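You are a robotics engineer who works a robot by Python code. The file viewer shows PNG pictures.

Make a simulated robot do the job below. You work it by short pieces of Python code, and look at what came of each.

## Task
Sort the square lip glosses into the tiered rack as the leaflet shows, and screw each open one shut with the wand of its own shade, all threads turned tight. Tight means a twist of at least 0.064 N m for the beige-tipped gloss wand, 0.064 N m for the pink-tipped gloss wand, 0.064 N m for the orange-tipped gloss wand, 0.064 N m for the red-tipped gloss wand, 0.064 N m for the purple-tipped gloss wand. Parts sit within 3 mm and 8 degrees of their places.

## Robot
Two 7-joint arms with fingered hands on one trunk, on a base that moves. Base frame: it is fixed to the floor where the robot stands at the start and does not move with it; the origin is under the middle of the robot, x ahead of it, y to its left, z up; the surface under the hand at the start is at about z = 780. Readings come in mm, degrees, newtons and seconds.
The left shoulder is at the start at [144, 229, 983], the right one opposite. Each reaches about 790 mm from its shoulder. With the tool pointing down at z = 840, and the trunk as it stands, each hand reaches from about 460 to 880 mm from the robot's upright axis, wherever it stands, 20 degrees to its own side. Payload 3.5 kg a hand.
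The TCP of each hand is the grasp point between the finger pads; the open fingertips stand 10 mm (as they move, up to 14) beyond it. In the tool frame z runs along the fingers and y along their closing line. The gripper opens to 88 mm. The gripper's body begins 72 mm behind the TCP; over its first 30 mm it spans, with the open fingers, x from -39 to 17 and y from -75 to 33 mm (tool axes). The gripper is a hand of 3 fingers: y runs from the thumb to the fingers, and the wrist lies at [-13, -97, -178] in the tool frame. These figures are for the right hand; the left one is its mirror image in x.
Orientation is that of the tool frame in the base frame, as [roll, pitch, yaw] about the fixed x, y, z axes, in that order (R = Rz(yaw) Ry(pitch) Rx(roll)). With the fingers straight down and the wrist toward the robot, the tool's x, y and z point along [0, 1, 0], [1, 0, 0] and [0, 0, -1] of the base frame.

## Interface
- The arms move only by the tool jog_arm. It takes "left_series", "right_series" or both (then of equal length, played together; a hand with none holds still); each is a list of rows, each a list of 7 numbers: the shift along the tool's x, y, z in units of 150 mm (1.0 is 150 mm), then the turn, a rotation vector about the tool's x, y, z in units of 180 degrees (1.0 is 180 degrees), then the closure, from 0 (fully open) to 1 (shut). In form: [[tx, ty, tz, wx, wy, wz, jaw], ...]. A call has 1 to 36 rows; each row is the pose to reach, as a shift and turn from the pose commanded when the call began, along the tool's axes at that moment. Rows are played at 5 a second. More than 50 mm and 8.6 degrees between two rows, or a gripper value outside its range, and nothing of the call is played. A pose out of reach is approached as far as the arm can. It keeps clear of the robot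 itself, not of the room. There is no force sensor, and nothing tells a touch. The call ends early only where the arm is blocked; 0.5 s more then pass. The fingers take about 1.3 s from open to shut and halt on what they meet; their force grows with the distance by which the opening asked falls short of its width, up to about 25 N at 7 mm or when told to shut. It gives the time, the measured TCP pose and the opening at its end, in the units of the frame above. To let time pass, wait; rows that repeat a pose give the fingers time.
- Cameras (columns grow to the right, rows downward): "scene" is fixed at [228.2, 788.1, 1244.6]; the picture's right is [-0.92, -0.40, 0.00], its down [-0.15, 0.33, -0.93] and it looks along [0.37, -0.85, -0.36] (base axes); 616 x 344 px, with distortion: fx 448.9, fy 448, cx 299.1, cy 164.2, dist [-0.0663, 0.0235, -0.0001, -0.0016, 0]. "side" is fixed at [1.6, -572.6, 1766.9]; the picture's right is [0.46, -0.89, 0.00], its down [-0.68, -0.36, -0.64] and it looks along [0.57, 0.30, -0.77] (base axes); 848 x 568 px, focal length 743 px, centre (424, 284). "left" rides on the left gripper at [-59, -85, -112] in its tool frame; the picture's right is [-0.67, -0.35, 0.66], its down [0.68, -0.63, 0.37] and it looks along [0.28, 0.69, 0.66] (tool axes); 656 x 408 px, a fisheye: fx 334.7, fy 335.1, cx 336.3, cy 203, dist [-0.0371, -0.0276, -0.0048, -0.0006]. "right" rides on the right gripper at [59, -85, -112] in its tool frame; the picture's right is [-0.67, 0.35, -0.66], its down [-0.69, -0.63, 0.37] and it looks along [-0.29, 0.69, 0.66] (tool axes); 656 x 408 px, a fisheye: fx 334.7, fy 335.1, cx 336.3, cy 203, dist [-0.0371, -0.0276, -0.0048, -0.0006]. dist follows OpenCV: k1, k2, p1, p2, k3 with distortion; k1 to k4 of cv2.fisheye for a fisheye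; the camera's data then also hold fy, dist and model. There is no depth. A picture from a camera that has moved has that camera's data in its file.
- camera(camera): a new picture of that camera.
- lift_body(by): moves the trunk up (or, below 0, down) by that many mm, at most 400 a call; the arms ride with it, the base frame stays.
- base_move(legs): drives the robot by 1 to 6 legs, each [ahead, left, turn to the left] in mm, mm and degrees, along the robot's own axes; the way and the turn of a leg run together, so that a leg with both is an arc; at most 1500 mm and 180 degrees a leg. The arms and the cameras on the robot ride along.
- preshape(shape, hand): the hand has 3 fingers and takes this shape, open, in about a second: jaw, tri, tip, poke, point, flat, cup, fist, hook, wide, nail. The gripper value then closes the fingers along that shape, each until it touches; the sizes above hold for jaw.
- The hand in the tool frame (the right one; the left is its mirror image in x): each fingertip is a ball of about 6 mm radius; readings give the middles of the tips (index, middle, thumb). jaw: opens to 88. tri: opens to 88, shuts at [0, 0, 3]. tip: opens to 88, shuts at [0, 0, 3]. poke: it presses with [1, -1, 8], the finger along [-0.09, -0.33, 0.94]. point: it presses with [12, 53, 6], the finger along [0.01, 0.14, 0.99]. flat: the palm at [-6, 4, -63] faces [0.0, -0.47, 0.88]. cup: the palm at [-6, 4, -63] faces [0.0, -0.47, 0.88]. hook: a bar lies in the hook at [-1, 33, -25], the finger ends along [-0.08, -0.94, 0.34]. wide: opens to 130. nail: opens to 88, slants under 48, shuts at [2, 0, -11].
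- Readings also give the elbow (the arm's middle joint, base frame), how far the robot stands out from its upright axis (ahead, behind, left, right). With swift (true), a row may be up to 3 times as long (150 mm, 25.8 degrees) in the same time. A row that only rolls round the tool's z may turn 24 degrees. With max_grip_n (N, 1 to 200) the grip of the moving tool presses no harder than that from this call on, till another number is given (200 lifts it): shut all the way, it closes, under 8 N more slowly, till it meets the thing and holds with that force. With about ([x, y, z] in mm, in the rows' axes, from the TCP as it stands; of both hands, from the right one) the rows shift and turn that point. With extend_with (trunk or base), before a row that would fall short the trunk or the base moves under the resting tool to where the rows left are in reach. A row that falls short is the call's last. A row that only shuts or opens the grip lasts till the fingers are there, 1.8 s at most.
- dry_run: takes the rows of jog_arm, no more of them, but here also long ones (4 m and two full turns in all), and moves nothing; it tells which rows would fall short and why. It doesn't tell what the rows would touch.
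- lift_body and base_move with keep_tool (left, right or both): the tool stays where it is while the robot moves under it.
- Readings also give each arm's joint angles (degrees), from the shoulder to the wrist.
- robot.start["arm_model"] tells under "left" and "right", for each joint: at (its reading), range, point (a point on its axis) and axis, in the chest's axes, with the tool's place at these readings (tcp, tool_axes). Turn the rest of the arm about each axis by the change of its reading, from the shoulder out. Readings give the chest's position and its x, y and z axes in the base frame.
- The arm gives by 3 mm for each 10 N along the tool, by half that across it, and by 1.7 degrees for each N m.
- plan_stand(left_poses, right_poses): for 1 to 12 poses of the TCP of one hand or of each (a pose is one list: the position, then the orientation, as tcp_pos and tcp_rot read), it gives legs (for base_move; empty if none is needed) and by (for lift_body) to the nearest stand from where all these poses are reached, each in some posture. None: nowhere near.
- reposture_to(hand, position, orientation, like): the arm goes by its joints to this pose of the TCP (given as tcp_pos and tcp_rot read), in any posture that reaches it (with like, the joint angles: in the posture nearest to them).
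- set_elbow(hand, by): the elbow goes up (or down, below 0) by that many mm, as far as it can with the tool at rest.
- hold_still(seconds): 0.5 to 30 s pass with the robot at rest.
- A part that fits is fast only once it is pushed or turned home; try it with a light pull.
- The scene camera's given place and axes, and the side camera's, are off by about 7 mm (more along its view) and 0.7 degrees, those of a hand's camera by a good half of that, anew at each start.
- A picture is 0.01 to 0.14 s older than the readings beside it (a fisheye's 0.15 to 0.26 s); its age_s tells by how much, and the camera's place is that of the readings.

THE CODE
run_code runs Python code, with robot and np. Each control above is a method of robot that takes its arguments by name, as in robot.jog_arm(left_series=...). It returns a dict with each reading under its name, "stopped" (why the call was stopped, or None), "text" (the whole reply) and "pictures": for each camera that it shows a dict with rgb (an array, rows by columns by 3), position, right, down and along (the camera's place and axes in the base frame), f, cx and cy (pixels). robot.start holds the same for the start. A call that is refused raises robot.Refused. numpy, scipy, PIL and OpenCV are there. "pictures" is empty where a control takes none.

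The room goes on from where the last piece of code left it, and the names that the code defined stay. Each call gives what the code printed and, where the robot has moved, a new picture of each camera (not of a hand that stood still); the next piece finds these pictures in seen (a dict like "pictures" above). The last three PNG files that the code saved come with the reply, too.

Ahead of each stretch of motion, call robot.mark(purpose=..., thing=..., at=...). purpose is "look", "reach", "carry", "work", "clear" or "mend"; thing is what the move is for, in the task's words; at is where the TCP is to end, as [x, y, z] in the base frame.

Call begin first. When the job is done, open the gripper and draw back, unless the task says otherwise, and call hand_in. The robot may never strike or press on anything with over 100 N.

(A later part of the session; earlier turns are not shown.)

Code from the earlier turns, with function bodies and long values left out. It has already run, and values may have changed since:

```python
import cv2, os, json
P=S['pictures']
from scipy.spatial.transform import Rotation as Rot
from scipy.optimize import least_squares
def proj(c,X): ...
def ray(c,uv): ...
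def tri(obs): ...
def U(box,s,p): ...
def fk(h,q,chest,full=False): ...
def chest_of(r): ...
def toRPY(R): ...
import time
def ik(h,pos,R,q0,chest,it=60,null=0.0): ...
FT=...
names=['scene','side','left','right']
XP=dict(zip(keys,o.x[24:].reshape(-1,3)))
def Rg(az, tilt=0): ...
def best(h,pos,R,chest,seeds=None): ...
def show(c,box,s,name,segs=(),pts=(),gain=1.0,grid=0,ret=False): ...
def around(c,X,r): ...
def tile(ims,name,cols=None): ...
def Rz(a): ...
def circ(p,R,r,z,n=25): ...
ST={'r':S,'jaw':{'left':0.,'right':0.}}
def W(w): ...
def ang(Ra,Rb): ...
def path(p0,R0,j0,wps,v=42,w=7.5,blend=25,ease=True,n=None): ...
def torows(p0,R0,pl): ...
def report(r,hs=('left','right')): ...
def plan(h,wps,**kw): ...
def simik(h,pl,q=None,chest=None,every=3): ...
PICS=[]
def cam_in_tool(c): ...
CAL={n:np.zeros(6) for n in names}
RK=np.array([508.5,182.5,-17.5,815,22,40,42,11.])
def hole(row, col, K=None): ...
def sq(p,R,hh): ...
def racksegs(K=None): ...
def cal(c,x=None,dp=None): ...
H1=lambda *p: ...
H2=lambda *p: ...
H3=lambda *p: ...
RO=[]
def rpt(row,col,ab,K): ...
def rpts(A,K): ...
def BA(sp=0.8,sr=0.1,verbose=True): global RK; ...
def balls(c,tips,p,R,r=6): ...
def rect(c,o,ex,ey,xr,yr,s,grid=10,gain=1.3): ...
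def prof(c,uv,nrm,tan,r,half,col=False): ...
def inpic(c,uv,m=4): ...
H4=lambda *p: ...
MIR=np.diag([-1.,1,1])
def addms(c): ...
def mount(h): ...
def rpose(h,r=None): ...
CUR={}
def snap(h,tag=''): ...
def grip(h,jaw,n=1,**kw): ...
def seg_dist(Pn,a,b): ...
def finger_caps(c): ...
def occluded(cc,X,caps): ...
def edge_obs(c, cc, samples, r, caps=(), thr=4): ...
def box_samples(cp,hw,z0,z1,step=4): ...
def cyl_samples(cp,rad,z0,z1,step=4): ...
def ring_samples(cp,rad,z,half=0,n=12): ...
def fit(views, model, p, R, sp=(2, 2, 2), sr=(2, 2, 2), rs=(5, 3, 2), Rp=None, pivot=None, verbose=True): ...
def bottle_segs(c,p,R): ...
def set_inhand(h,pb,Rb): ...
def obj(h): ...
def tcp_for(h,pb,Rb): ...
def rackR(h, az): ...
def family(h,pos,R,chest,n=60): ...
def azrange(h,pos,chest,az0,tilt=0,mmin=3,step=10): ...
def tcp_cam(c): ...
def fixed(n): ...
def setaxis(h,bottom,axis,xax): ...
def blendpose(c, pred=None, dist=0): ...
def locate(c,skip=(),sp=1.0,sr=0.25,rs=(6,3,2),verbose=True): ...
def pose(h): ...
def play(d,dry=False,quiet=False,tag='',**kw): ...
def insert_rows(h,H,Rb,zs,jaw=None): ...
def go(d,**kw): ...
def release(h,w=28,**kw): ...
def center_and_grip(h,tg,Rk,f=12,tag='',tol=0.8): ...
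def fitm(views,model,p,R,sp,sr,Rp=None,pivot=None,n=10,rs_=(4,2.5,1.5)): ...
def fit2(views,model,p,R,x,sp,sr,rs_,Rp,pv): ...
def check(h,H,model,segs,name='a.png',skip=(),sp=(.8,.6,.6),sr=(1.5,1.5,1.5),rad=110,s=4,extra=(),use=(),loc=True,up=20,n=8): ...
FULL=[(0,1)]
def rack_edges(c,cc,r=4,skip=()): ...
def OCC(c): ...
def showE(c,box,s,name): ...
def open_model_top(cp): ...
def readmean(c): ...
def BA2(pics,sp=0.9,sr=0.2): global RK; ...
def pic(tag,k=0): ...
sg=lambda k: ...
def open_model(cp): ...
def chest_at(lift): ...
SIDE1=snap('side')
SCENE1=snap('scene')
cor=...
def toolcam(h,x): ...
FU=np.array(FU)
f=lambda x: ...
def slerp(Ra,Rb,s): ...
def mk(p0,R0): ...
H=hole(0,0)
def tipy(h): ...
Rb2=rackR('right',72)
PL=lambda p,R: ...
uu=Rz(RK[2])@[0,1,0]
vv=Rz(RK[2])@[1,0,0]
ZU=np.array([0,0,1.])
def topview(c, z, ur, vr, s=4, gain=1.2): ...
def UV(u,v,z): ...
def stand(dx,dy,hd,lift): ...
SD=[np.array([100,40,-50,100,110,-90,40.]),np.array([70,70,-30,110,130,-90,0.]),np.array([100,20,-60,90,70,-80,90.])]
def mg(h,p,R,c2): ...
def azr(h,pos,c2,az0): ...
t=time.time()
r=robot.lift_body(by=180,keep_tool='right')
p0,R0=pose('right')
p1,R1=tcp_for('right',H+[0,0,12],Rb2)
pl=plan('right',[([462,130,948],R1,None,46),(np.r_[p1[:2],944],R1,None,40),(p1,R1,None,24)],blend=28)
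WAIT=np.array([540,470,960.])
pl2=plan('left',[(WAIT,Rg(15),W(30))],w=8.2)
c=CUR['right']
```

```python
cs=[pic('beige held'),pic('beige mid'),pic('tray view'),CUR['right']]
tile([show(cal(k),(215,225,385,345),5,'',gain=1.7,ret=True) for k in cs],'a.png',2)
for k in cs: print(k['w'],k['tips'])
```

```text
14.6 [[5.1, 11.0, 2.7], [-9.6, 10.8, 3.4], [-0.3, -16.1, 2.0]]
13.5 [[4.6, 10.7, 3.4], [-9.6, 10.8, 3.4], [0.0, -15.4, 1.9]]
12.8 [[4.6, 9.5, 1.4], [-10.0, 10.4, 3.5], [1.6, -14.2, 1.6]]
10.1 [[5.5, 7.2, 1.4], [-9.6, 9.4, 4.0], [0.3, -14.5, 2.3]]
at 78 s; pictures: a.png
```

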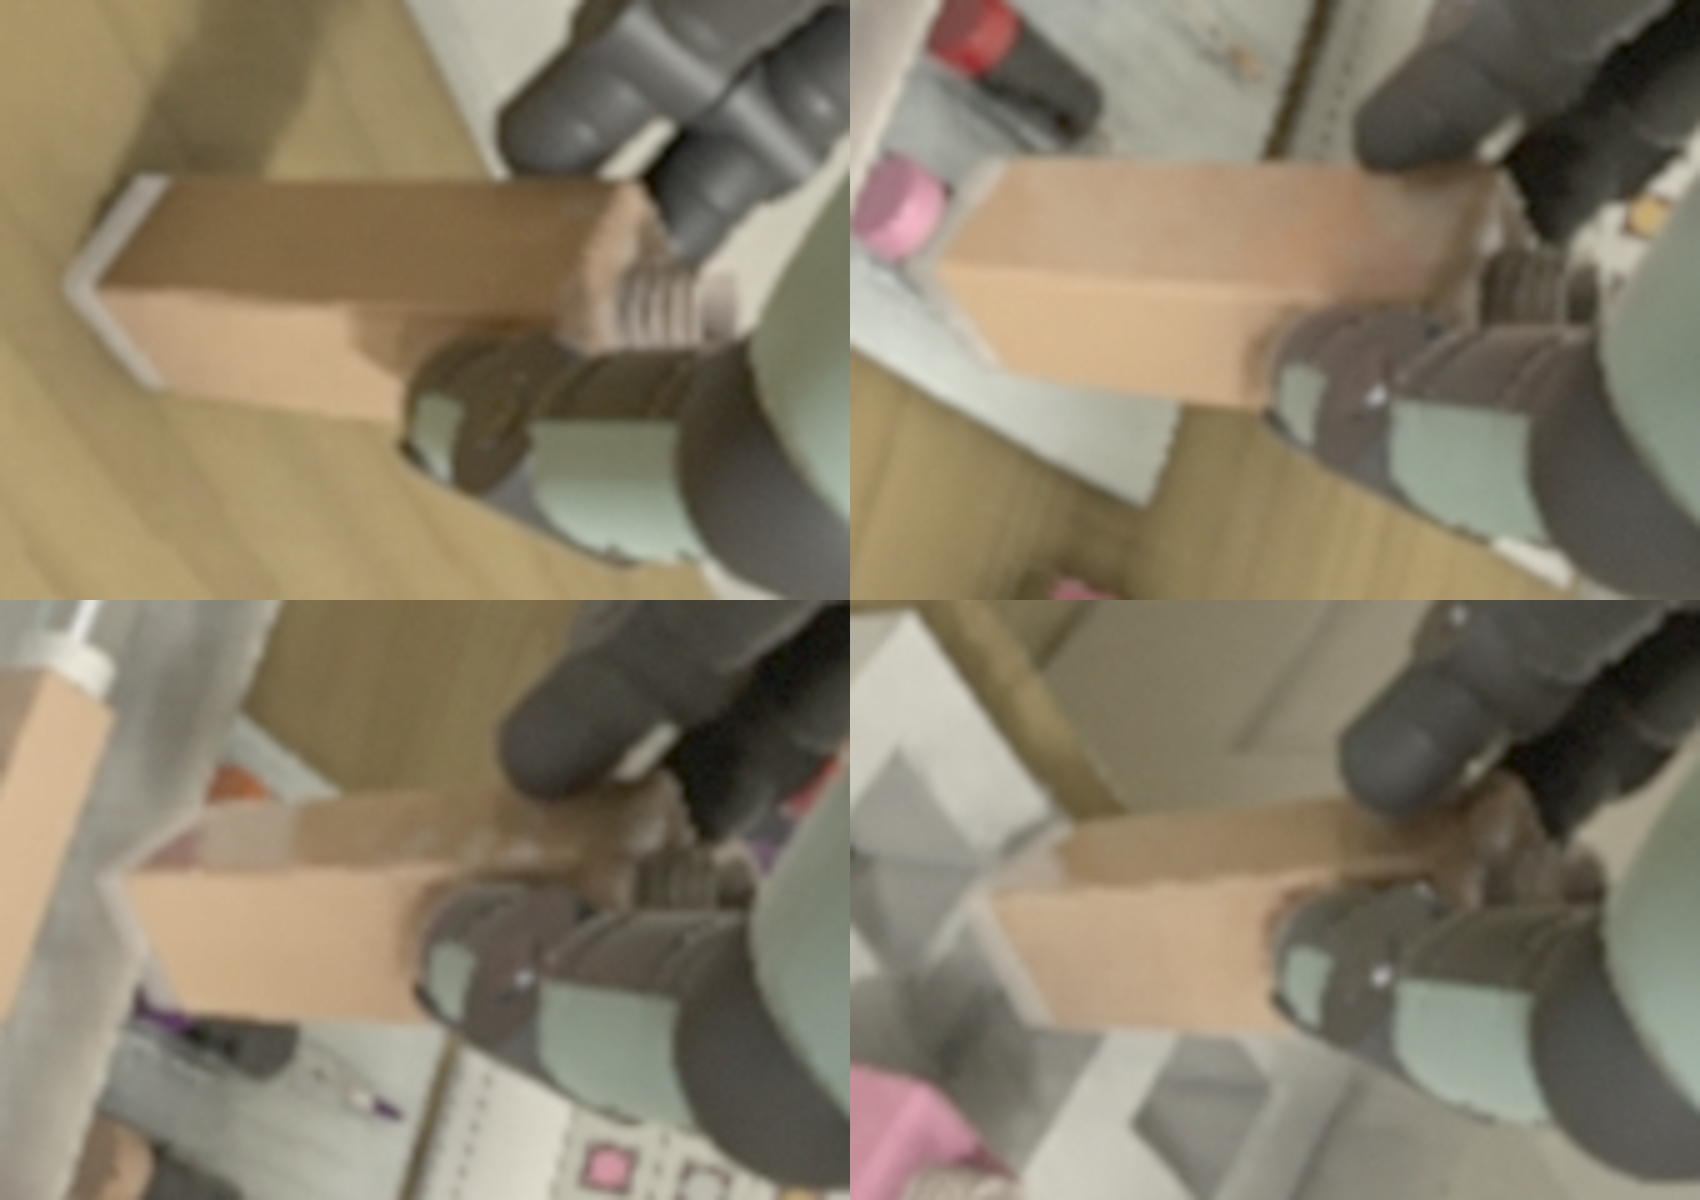

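```python
def pnp(obs,p,R,sp=8,sr=20,pivot=(0,0,55),extra=None):
    pv=p+R@np.array(pivot,float)
    def T(x):
        Q=Rot.from_rotvec(np.radians(x[3:])).as_matrix();return pv+Q@(p-pv)+x[:3],Q@R
    def f(x):
        pp,RR=T(x);r=[(proj(cc,pp+RR@np.array(Xl,float))[0]-uv)/s for cc,Xl,uv,s in obs]+[x[:3]/sp,x[3:]/sr]
        if extra: r.append(extra(pp,RR))
        return np.concatenate(r)
    o=least_squares(f,np.zeros(6));print('pnp res',o.fun[:2*len(obs)],'x',o.x);return T(o.x)
c=CUR['right'];cc=cal(c);Z=lambda x,y:U((215,225),5,(x-850,y-600));hw=8.55
pb,Rb=pnp([(cc,(-hw,hw,0),Z(963,897),.7),(cc,(hw,hw,0),Z(1045,830),1),(cc,(-hw,-hw,0),Z(1035,1027),1),(cc,(hw,hw,65),Z(1507,770),1.2),(cc,(0,0,73),Z(1595,875),2)],*obj('right'))
set_inhand('right',pb,Rb)
check('right',H,open_model,bottle_segs,skip=FULL+[(0,0)],loc=False,sp=(1.5,1.5,1.5),sr=(2,2,3),n=12,s=5,rad=85)
p,R=pose('right');pb,Rb=obj('right')
print('tips in the bottle frame',[Rb.T@(p+R@np.array(t)-pb) for t in c['tips']])
```

```text
pnp res [-0.17  1.28  1.03 -0.76 -1.04 -0.67  0.97 -0.76 -1.22  0.49] x [ 10.4    5.08  -2.96  -4.27  -6.13 -14.94]
in hand [ 5.75  2.54 61.75] axis [-26.64   5.74 -96.21] xaxis [-26.33  95.59  12.99]
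fit n 29/70 in 23 x [ 0.5  -0.05 -0.6   0.72  0.    1.08] sd [0.86 0.91 1.35 0.99 0.99 1.05] costs [np.float64(50.2), np.float64(50.2), np.float64(50.2), np.float64(50.2)]
in hand [ 6.22  1.86 61.18] axis [-26.77   6.45 -96.14] xaxis [-28.12  94.91  14.2 ]
in rack axes: offset [12.76  4.68 10.68] lean [-5.67  4.32] turn -17.0
tips in the bottle frame [array([-3.22, 15.09, 58.01]), array([ 3.49,  1.24, 59.69]), array([-22.22,   3.39,  57.13])]
at 78 s; pictures: a.png
```

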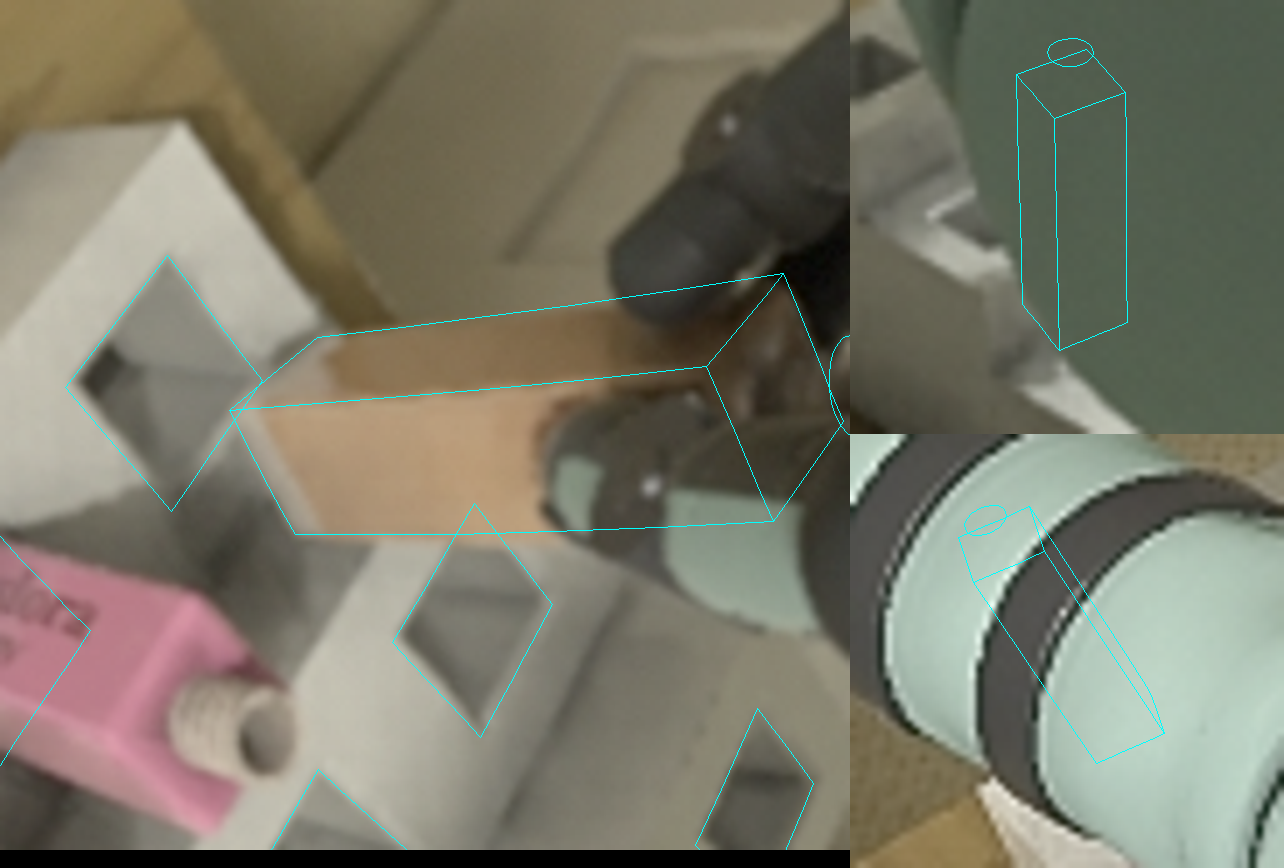

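```python
def fingerres(xl,xr):
    tl=toolcam('left',xl);X=(tl['position']+ray(tl,FLU)*FD[:,None])@MIR
    return ((proj(toolcam('right',xr),X)-FU)/1.3).ravel()
FLU=np.array([U((280,130),4,a) for a,b,d in cor]);FLU[:,0]=2*336.3-FLU[:,0];FD=np.array([d for a,b,d in cor],float)
def BA2(pics,sp=1.0,sr=0.2,quiet=False):
    global RK
    keys=list(FT);pl_={id(c):c for k in keys for c,uv in FT[k]};pl_.update({id(ob[0]):ob[0] for ob in RO});pl_.update({id(c):c for c in pics});pl_=list(pl_.values())
    hp=[c for c in pl_ if c['name'] in('left','right')];hi={id(c):i for i,c in enumerate(hp)};G={};D0_=np.array([readmean(c) for c in hp])
    for c in pl_:
        f=[(j,uv) for j,k in enumerate(keys) for cc,uv in FT[k] if cc is c];ro=[ob for ob in RO if ob[0] is c];eo=c.get('E',[])
        G[id(c)]=(np.array([a for a,b in f],int),np.array([b for a,b in f]),np.array([[ob[2],ob[3],*ob[4]] for ob in ro]),np.array([ob[1] for ob in ro]),np.array([ob[3] for ob in eo]),np.array([ob[1] for ob in eo]),np.array([ob[2] for ob in eo]))
    nh=len(hp);X0=np.array([XP[k] if k in XP else tri([(cal(c),uv) for c,uv in FT[k]])[0] for k in keys])
    x0=np.r_[np.concatenate([CAL[n] for n in names]),RK,np.concatenate([c.get('dp',np.zeros(6)) for c in hp]),X0.ravel()]
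    def res(x):
        K=x[24:32];dps=x[32:32+6*nh].reshape(-1,6);X=x[32+6*nh:].reshape(-1,3);r=[]
        for c in pl_:
            i=names.index(c['name']);cc=cal(c,x[6*i:6*i+6],dps[hi[id(c)]] if id(c) in hi else None)
            j,uv,A,uv2,A3,uv3,n3=G[id(c)]
            if len(j): r.append(((proj(cc,X[j])-uv)/0.5).ravel())
            if len(A): r.append(((proj(cc,rpts(A,K))-uv2)/0.5).ravel())
            if len(A3): r.append(((proj(cc,rpts(A3,K))-uv3)*n3).sum(1)/0.7)
        for i in range(4):
            s=1 if i<2 else .55;r+=[x[6*i:6*i+3]/(4.5*s),x[6*i+3:6*i+6]/(.4*s)]
        r+=[(dps-D0_)[:,:3].ravel()/sp,(dps-D0_)[:,3:].ravel()/sr,fingerres(x[12:18],x[18:24])]
        return np.concatenate(r)
    o=least_squares(res,x0,loss='soft_l1',max_nfev=15);x=o.x
    for i,n in enumerate(names): CAL[n]=x[6*i:6*i+6]
    RK=x[24:32]
    for c,d in zip(hp,x[32:32+6*nh].reshape(-1,6)): c['dp']=d
    XP.update(zip(keys,x[32+6*nh:].reshape(-1,3)))
    print('rms',np.sqrt((o.fun**2).mean()));print(x[:24].reshape(4,6));print('RK',RK)
    if not quiet:
        for c,d0 in zip(hp,D0_): print(c['name'],c.get('tag'),len(c.get('E',[])),c['dp']-d0)
hpp=pic('hover purple')
FT['purtop'].append((hpp,U((130,150),4,(676,340))));FT['boardBR'].append((hpp,U((130,150),4,(440,43))))
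FT['purfoot']=[(hpp,U((130,150),4,(322,377))),(pic('at purple'),U((195,180),4,(135,427))),(P['side'],U((637,366),9,(167,421)))]
FT['beifoot']=[(hpp,U((130,150),4,(338,680))),(pic('at beige'),U((195,180),4,(145,407))),(P['side'],U((670,395),9,(125,384)))]
for tag in('left park','left far'):
    c=pic(tag);locate(c,skip=FULL if tag=='left far' else FULL[:3],sp=2,sr=.4,rs=(4,2.5,2))
pic('beige mid')
old={k:v.copy() for k,v in CAL.items()};RKold=RK.copy()
use=[c for c in PICS if len(c.get('E',[]))>=11 and c['tag'] not in('pink held','pink released')]
BA2(use);print(XP['purfoot'],XP['beifoot'],XP['rackcorner'])
```

```text
locate n 48 in 41 rms px 0.45 shift from first guess [-0.38 -0.57 -1.06 -0.08  0.09  0.12]
locate n 9 in 8 rms px 0.55 shift from first guess [-0.4   0.13  0.09  0.01  0.03 -0.14]
rms 0.5434293258861969
[[-0.48  0.96 -0.78  0.44 -0.11 -0.2 ]
 [-1.55  4.31  1.41 -0.15 -0.14  0.23]
 [-0.56  0.4   3.39  0.35  0.02 -0.17]
 [ 1.07  3.97  1.07 -0.17  0.06 -0.1 ]]
RK [508.28 183.82 -17.58 814.41  22.02  39.82  41.86  10.68]
left None 0 [ 0.36  0.27 -0.01 -0.13 -0.01 -0.01]
left hover pink 67 [ 0.23 -0.33 -0.7   0.06 -0.03 -0.06]
left at pink 51 [ 0.79  0.2   0.22  0.07 -0.1  -0.03]
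right None 0 [-0.49  0.19  0.05  0.04  0.08  0.07]
right hover purple 0 [ 0.09  0.57 -0.36  0.07  0.02  0.02]
right at purple 0 [ 0.28  0.06  0.16  0.   -0.04  0.01]
right at beige 0 [-0.15 -0.3   0.15 -0.04  0.01 -0.02]
left pink over f2 75 [ 0.16 -0.31 -0.23 -0.16 -0.07  0.03]
left pink over f2 35 [-0.54  0.24  0.52 -0.06  0.03 -0.05]
left pink in 32 [-1.05  0.89  2.55 -0.01 -0.02 -0.09]
left at orange 57 [ 0.7  -0.18 -0.05  0.05  0.    0.05]
left orange held 28 [ 1.08 -0.62 -0.16  0.06 -0.03  0.02]
left orange over f3 29 [-0.67 -0.25 -0.62  0.03  0.08 -0.06]
left orange in 25 [-1.12  1.5  -0.01  0.01  0.05  0.05]
left red over f4 23 [-0.12  0.09 -0.46  0.05  0.03 -0.02]
left red in 14 [ 0.6  -0.14  1.42 -0.15 -0.01  0.12]
left left park 41 [-0.34 -0.14 -0.36 -0.03  0.08  0.05]
right purple over f5 16 [-0.01 -0.05 -0.48 -0.01  0.07 -0.03]
right purple in 11 [ 0.18 -0.17  0.19  0.01 -0.03 -0.03]
right tray view 39 [-0.63 -0.85  0.14 -0.02 -0.05 -0.06]
right beige over f1 13 [ 0.55 -0.26 -0.06 -0.02  0.03  0.01]
[ 666.04 -614.5   784.78] [ 646.81 -664.    782.7 ] [419.04 104.53 782.23]
at 78 s; pictures: none, as the robot has not moved
```

```python
ZT=781.5;GC={'left':np.array([2.2,-0.7,2.8]),'right':np.array([-2.2,-0.7,2.8])}
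uu=Rz(RK[2])@[0,1,0];vv=Rz(RK[2])@[1,0,0];H=hole(0,0)
c=CUR['right'];c['dp0']=readmean(c);cc=locate(c,skip=FULL+[(0,0)]);p,R=pose('right')
tipsW=[p+R@np.array(t) for t in c['tips']]
def extra(pp,RR):
    i,m,t=[RR.T@(x-pp) for x in tipsW]
    return np.array([(t[0]+12.8)/1.0,(m[0]-12.8)/1.5,(i[1]-13)/2.5])
obs=[(cc,(-hw,hw,0),Z(965,897),.8),(cc,(hw,hw,0),Z(1045,830),1.2),(cc,(-hw,-hw,0),Z(1035,1029),1),(cc,(hw,hw,65),Z(1507,770),2.5),(cc,(0,0,73),Z(1595,875),3)]
def linres(pp,RR,Xa,Xb,uv):
    a,b=proj(cc,[pp+RR@np.array(Xa,float),pp+RR@np.array(Xb,float)]);d=(b-a)/np.linalg.norm(b-a);return (uv-a)@np.array([-d[1],d[0]])
def extra2(pp,RR):
    return np.r_[extra(pp,RR),linres(pp,RR,(-hw,-hw,20),(-hw,-hw,40),Z(1250,1032))/.6,linres(pp,RR,(hw,hw,25),(hw,hw,45),Z(1300,800))/.6,linres(pp,RR,(-hw,hw,25),(-hw,hw,45),Z(1270,880))/.8]
pb,Rb=pnp(obs,*obj('right'),extra=extra2);print(extra2(pb,Rb));set_inhand('right',pb,Rb)
print('tips in the bottle frame',[Rb.T@(x-pb) for x in tipsW])
check('right',H,open_model,bottle_segs,skip=FULL+[(0,0)],loc=False,n=0,s=5,rad=85)
```

```text
locate n 22 in 13 rms px 0.43 shift from first guess [ 0.52 -0.38  0.   -0.04  0.02 -0.01]
pnp res [-1.05  0.92  2.47 -0.68 -0.84  0.06  0.77 -0.26 -0.8   1.02] x [-6.42 -5.83  3.54  2.47 -3.84 -0.04]
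[-0.92 -0.45  0.21 -0.73  1.1   0.  ]
in hand [ 6.46 -2.3  57.11] axis [-21.77   0.52 -97.6 ] xaxis [-30.84  94.84   7.38]
tips in the bottle frame [array([ 5.19, 13.53, 54.63]), array([12.13, -0.29, 55.39]), array([-13.72,   1.65,  54.77])]
in rack axes: offset [ 9.37  2.28 16.45] lean [-8.57  0.65] turn -16.8
at 78 s; pictures: a.png
```

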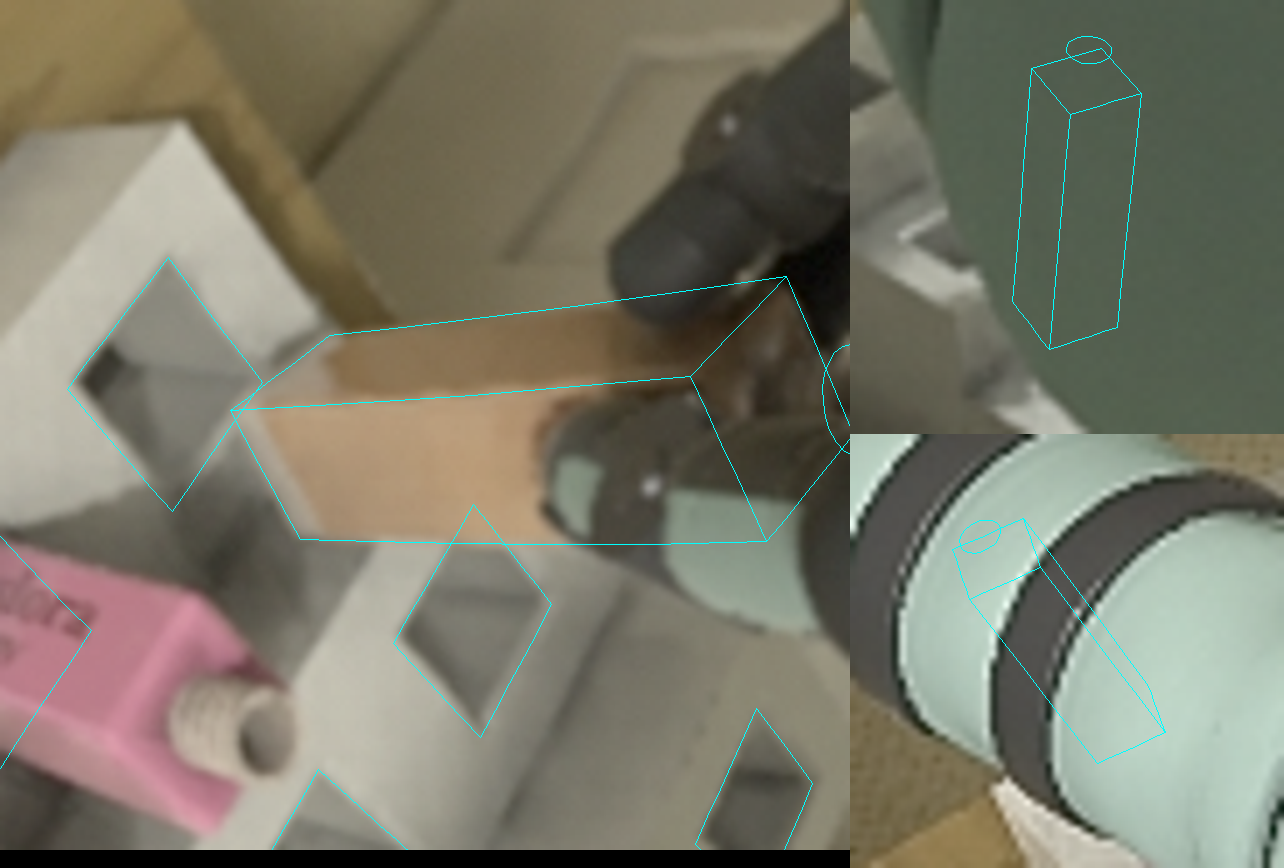

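```python
def dry(h,pl):
    r=robot.dry_run(**{h+'_series':torows(*pose(h),pl)});return r['text'].split('\n')[0]
for k in(0,2,4):
    for a0 in(20,-70):
        X=hole(0,k)+[0,0,170 if k==0 else 68]
        if k==0: X=hole(0,0)+[0,0,68]
        pl=[(X+[0,60,90],Rg(a0),.5),(X,Rg(a0),.5)]+[(X,Rg(a),.5) for a in range(a0-20,-310,-20)]
        print(k,a0,dry('left',pl)[:260])
```

```text
0 20 left hand would fall short: row 1, 2, 3, 4, 5, 6, 7, 12, 16, 17, 18 (row 1: the arm would meet the other arm; short by 8.0 mm and 0.0 degrees; the last pose is in reach with the trunk moved by -100.0 mm; with extend_with the robot looks for a place from which 
0 -70 left hand would fall short: row 7, 12, 13 (row 7: the arm would meet the other arm; short by 0.0 mm and 197.0 degrees; the last pose is in reach with the trunk moved by -100.0 mm; with extend_with the robot looks for a place from which the rows are in reach)
2 20 left hand would fall short: row 1, 2, 3, 4, 5, 6, 7, 8, 12, 15, 16, 17, 18 (row 1: the arm would meet the other arm; short by 90.0 mm and 2.0 degrees; the last pose is in reach with the trunk moved by 100.0 mm; with extend_with the robot looks for a place from
2 -70 left hand would fall short: row 2, 3, 4, 5, 6, 7, 8, 9, 10, 11, 12, 13 (row 2: the arm would meet the other arm; short by 108.0 mm and 0.0 degrees; the last pose is in reach with the trunk moved by 100.0 mm; with extend_with the robot looks for a place from wh
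4 20 left hand would fall short: row 1, 2, 3, 4, 5, 6, 7, 8, 9, 10, 11, 12, 13, 14, 15, 16, 17, 18 (row 1: the arm would meet the other arm; short by 170.0 mm and 3.0 degrees; the last pose is in reach with the trunk moved by 100.0 mm; with extend_with the robot lo
4 -70 left hand would fall short: row 1, 2, 3, 4, 5, 6, 7, 8, 9, 10, 11, 12, 13 (row 1: the arm would meet the other arm; short by 71.0 mm and 20.0 degrees; the last pose is in reach with the trunk moved by 100.0 mm; with extend_with the robot looks for a place from
at 78 s; pictures: scene, side
```

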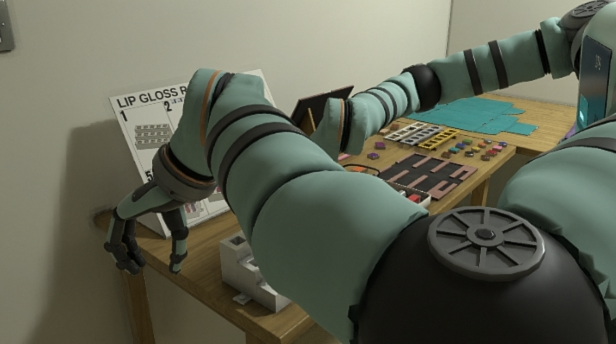

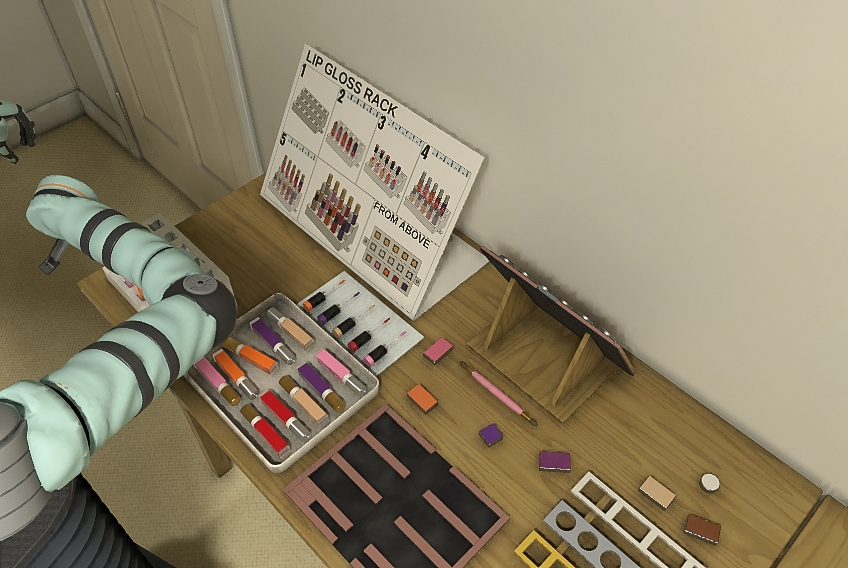

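```python
ch=chest_of(ST['r'])
def los(h,q,chest,cam,X):
    p,R,pts,_=fk(h,q,chest,True);L_=np.linspace(cam,X,60)
    caps=[(pts[1],pts[3],58),(pts[3],pts[5],52),(pts[5],p+R@[0,-55,-115],48),(p+R@[0,-30,-90],p,38)]
    return min((seg_dist(L_,a,b)-r).min() for a,b,r in caps)
def fam2(h,pos,R,q0):
    out=[];q=np.array(q0,float)
    for sg in(1,-1):
        q=np.array(q0,float);q,e,m=ik(h,pos,R,q,ch,40)
        for i in range(14):
            p,Rt,pts,axs=fk(h,q,ch,True);J=np.r_[np.cross(axs,p-pts).T/200,axs.T];n=np.linalg.svd(J)[2][-1]
            if i==0: n=n*sg*np.sign(n[2])
            else: n=n*np.sign(n@nl)
            nl=n;q,e,m=ik(h,pos,R,q+n*18,ch,20)
            if e>3 or m<1: break
            out.append((q,m))
    out.sort(key=lambda a:fk(h,a[0],ch,True)[2][3][2]);return out
sc=cal(P['scene'])['position']
for q,m in fam2('left',*pose('left'),ST['r']['left_joint angles']): print(q.round(),round(m),fk('left',q,ch,True)[2][3].round(),[round(los('left',q,ch,sc,hole(0,k)+[0,0,z])) for k in(0,4) for z in(0,60)])
```

```text
[  42.    7.   24.  108.   42. -133.   47.] 30 [252. 399. 932.] [29, 7, -37, -45]
[  39.   15.   17.  108.   51. -133.   57.] 31 [244. 441. 932.] [16, -2, -49, -36]
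[  46.   -0.   31.  108.   33. -130.   36.] 23 [260. 361. 938.] [42, 18, -26, -45]
[  37.   25.    9.  108.   60. -131.   66.] 33 [235. 487. 942.] [5, -11, -47, -31]
[  50.   -7.   38.  109.   23. -126.   26.] 16 [268. 327. 951.] [56, 29, -10, -36]
[  36.   35.    1.  108.   66. -126.   73.] 36 [227. 534. 964.] [-3, -17, -42, -27]
[  55.  -12.   46.  109.   14. -121.   16.] 11 [275. 297. 968.] [69, 41, 7, -21]
[  61.  -17.   55.  109.    6. -116.    6.] 6 [283. 271. 989.] [81, 52, 25, -5]
[  37.   46.   -8.  108.   71. -118.   79.] 36 [221. 574. 998.] [-8, -20, -42, -28]
[  68.  -20.   64.  109.   -2. -110.   -3.] 3 [ 289.  248. 1014.] [88, 61, 43, 12]
[  39.   57.  -18.  108.   74. -108.   83.] 36 [ 218.  605. 1038.] [-9, -20, -46, -33]
[ 44.  65. -28. 108.  76. -99.  86.] 36 [ 217.  625. 1080.] [-6, -16, -48, -42]
[ 60.  77. -53. 109.  77. -83.  91.] 35 [ 219.  638. 1154.] [11, 1, -22, -35]
[ 69.  80. -66. 109.  77. -77.  92.] 35 [ 222.  637. 1183.] [23, 13, -6, -18]
[ 80.  82. -80. 110.  76. -71.  94.] 34 [ 226.  632. 1209.] [33, 27, 11, -1]
[ 90.  82. -93. 110.  76. -66.  95.] 34 [ 229.  626. 1233.] [49, 42, 29, 17]
[ 100.   81. -107.  110.   75.  -60.   97.] 34 [ 234.  616. 1256.] [68, 57, 49, 35]
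[ 110.   79. -120.  109.   74.  -54.   99.] 27 [ 239.  604. 1280.] [88, 64, 67, 52]
[ 119.   75. -133.  109.   72.  -48.  102.] 14 [ 246.  586. 1304.] [88, 64, 83, 65]
[ 127.   70. -145.  109.   70.  -40.  106.] 2 [ 254.  562. 1329.] [88, 64, 93, 75]
at 78 s; pictures: none, as the robot has not moved
```

```python
robot.mark(purpose='look',thing='beige open lip gloss',at=list(pose('left')[0]))
r=robot.set_elbow(hand='left',by=125);ST['r']=r;CUR.pop('left',None);report(r,['left'])
Rb2=rackR('right',80)
p1,R1=tcp_for('right',H+[0,0,8],Rb2);print(p1,toRPY(R1))
robot.mark(purpose='mend',thing='beige open lip gloss',at=list(p1-[0,0,35]))
go({'right':plan('right',[(p1+[0,0,6],R1,None,10),(p1,R1,None,10)],w=6,blend=3)},tag='beige lined')
c=CUR['right'];locate(c,skip=FULL+[(0,0)])
check('right',H,open_model,bottle_segs,skip=FULL+[(0,0)],loc=False,n=0,s=5,rad=85)
print(c['tips'])
```

```text
left [539.5, 470.6, 960.8] [180.0, -0.2, 105.0] w 29.2 q [94.5, 82.7, -99.4, 110.7, 74.4, -63.1, 96.7] elb [227.6, 619.1, 1247.2]
t 79.7 stopped None
[486.29 274.29 879.57] [ 179.7    12.57 -179.16]
right [486.11 274.2  879.73] [ 179.67   12.65 -179.02] read-cmd [-0.46 -0.22  0.41] w 10.1 rows 6 
   q [75.4, 17.3, -67.8, 78.8, 85.9, -58.8, -6.7] elb [350.1, -92.7, 1071.1] t 81.4
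locate n 16 in 12 rms px 0.28 shift from first guess [-0.5   0.57  0.31  0.16 -0.05  0.13]
in rack axes: offset [-0.99  0.89  8.78] lean [-0.06 -0.21] turn 0.3
[[5.5, 7.2, 1.4], [-9.6, 9.4, 4.0], [0.3, -14.5, 2.3]]
at 81 s; pictures: scene, right, side, a.png
```

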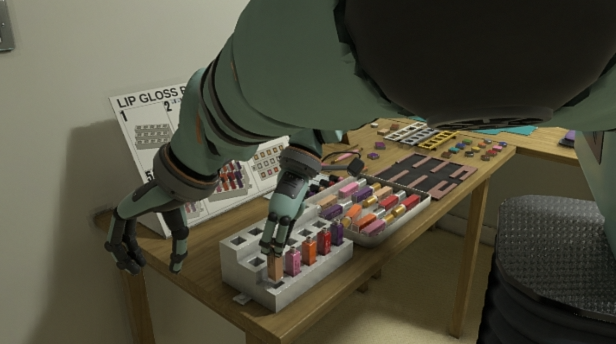

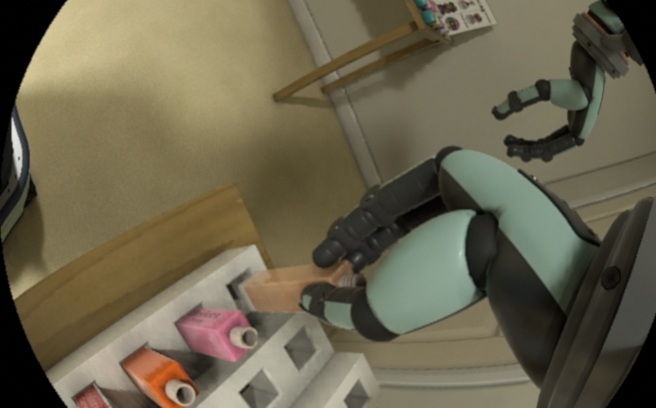

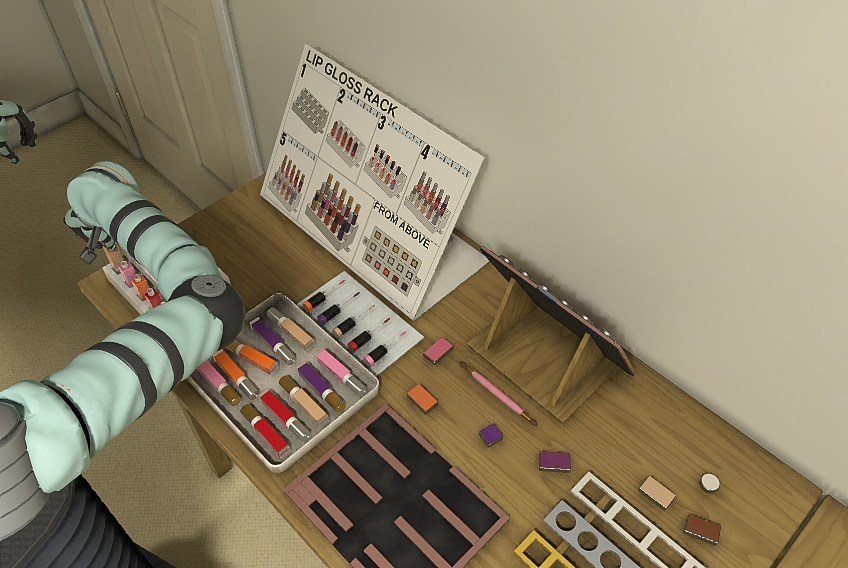

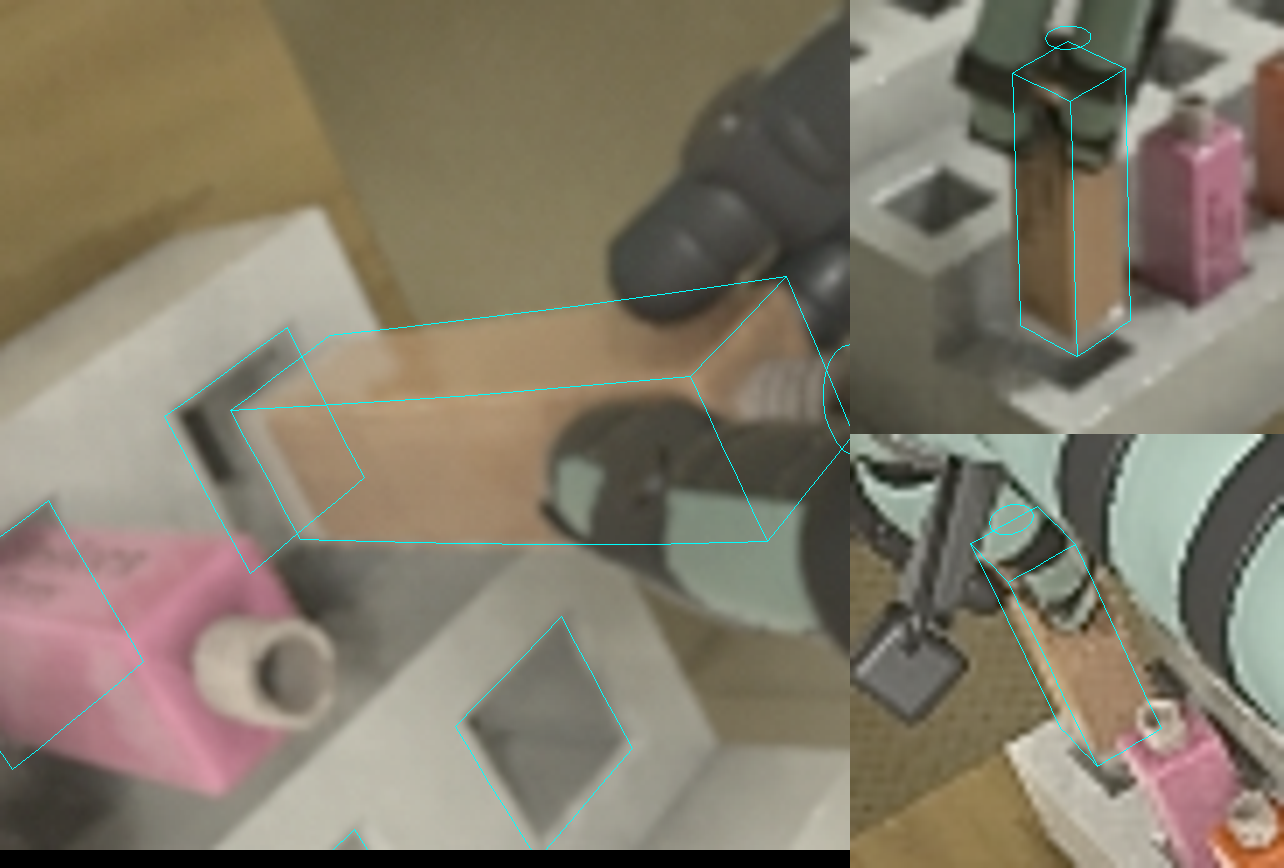

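```python
check('right',H,open_model,bottle_segs,skip=FULL+[(0,0)],loc=False,n=5,use=('scene','side'),sp=(.8,.8,.8),sr=(1,1,1.5),name='c.png');os.remove('c.png')
Rb2=rackR('right',90)
robot.mark(purpose='carry',thing='beige open lip gloss',at=list(tcp_for('right',H-[0,0,27],Rb2)[0]))
r=go({'right':insert_rows('right',H,Rb2,[4,-1,-6,-13,-21,-26.8])},tag='beige in')
check('right',H,open_model_top,bottle_segs,skip=FULL+[(0,0)],up=45,n=0)
```

```text
fit n 167/210 in 133 x [-0.99  0.62  1.17  0.32 -0.02 -1.93] sd [0.21 0.25 0.32 0.42 0.36 0.73] costs [np.float64(93.8), np.float64(94.9), np.float64(95.1), np.float64(95.9)]
in hand [ 5.37 -2.19 58.26] axis [-21.7    1.79 -97.6 ] xaxis [-27.64  95.78   7.9 ]
in rack axes: offset [0.22 1.42 7.9 ] lean [-0.33  0.47] turn 2.1
right [484.8  273.52 845.97] [178.92  12.38 178.83] read-cmd [-0.7  -0.38  0.8 ] w 12.0 rows 6 
   q [71.8, 16.1, -68.9, 76.7, 81.3, -55.0, -6.9] elb [340.0, -92.1, 1051.9] t 83.7
locate n 12 in 7 rms px 0.21 shift from first guess [ 0.36 -0.11 -0.27 -0.06  0.02  0.01]
in rack axes: offset [  0.    -0.39 -26.93] lean [0.16 0.08] turn -0.0
at 84 s; pictures: scene, right, side, a.png
```

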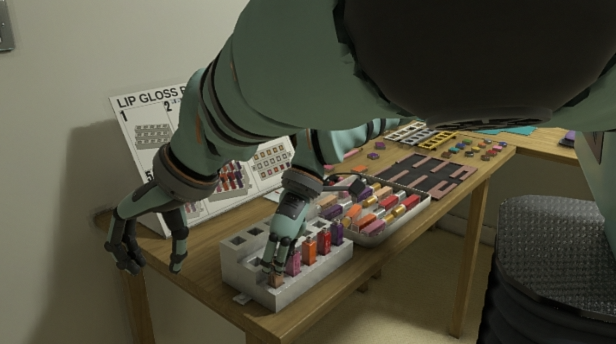

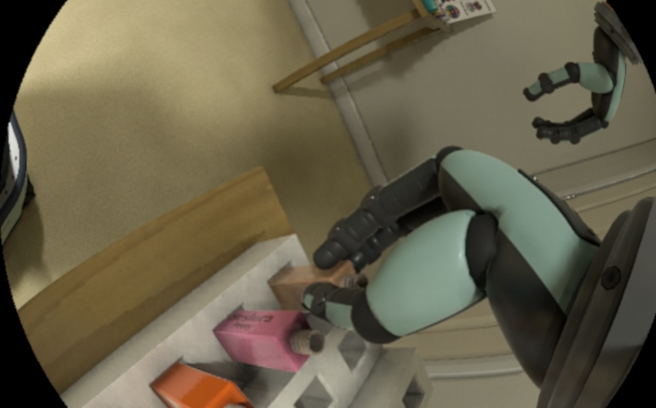

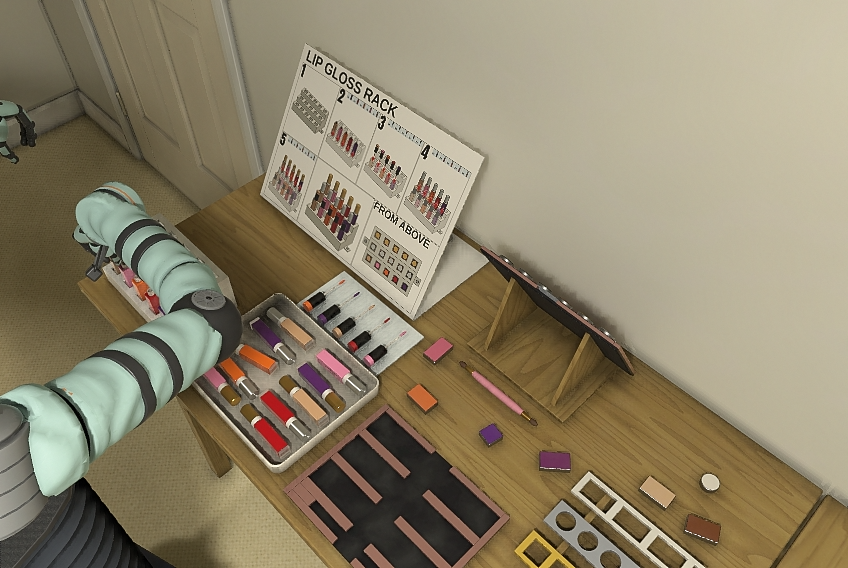

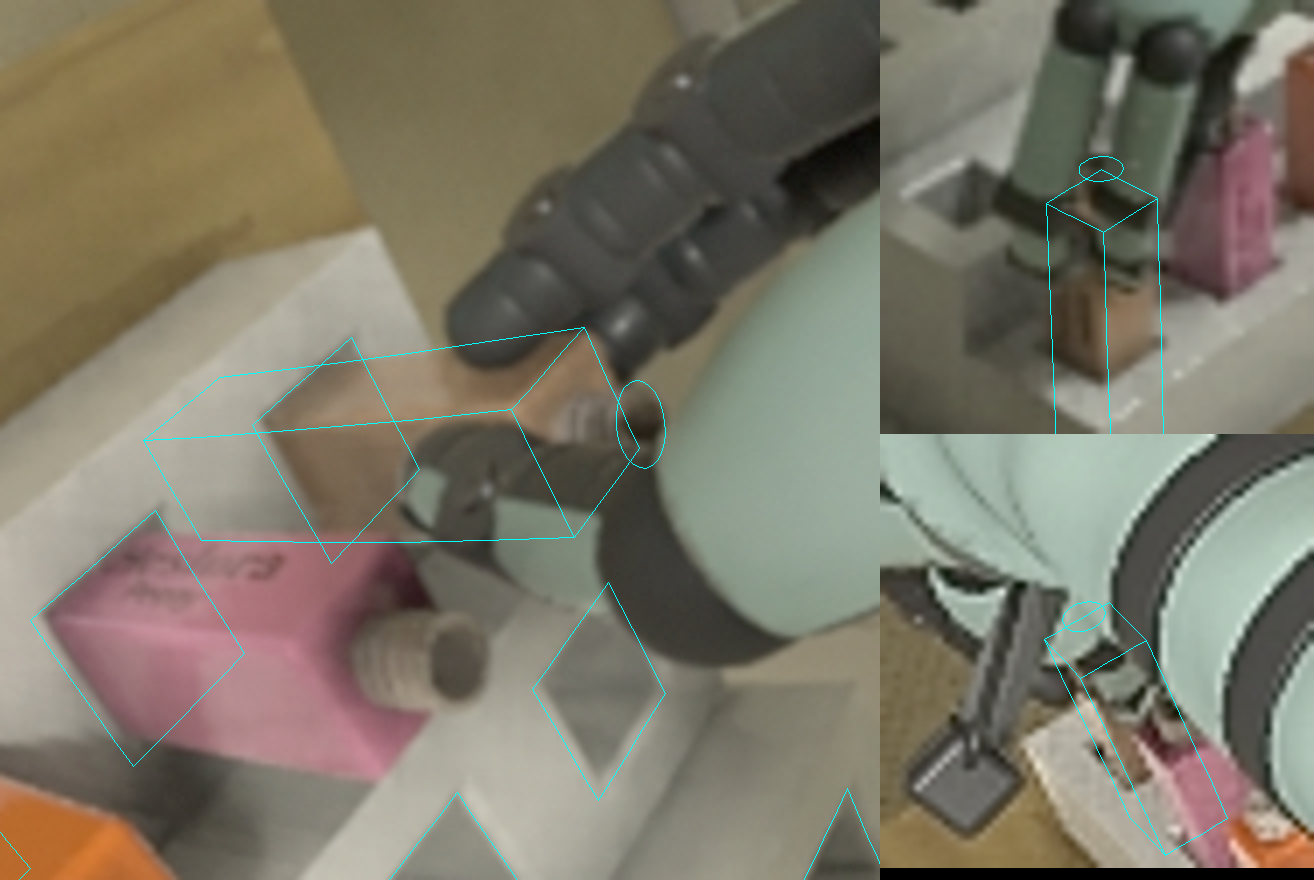

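```python
print({k:(XP[k]@uu,XP[k]@vv,XP[k][2]) for k in('wandOtip','wandPtip','wandBtip')})
Vw=[P['left'],pic('hover pink'),pic('at pink'),pic('beige mid'),SIDE1,SCENE1]
ims=[]
for k in Vw:
    kk=cal(k);hand=k['name'] in('left','right');rad=60 if hand else 40
    ims.append(show(kk,around(kk,UV(95,605,794),rad),5 if hand else 7,'',gain=1.4,ret=True))
    print(k['name'],around(kk,UV(95,605,794),rad))
tile(ims,'a.png',3)
```

```text
{'wandOtip': (np.float64(135.1865361250498), np.float64(646.1498461334024), np.float64(794.8376843119324)), 'wandPtip': (np.float64(97.50649440069073), np.float64(646.0964077391067), np.float64(794.5961852229286)), 'wandBtip': (np.float64(59.1054883523145), np.float64(646.2076786713732), np.float64(794.0719818304083))}
left (422, 143, 542, 263)
left (310, 46, 430, 166)
left (265, 11, 385, 131)
right (222, 128, 342, 248)
side (298, 268, 378, 348)
scene (261, 151, 341, 231)
at 84 s; pictures: a.png
```

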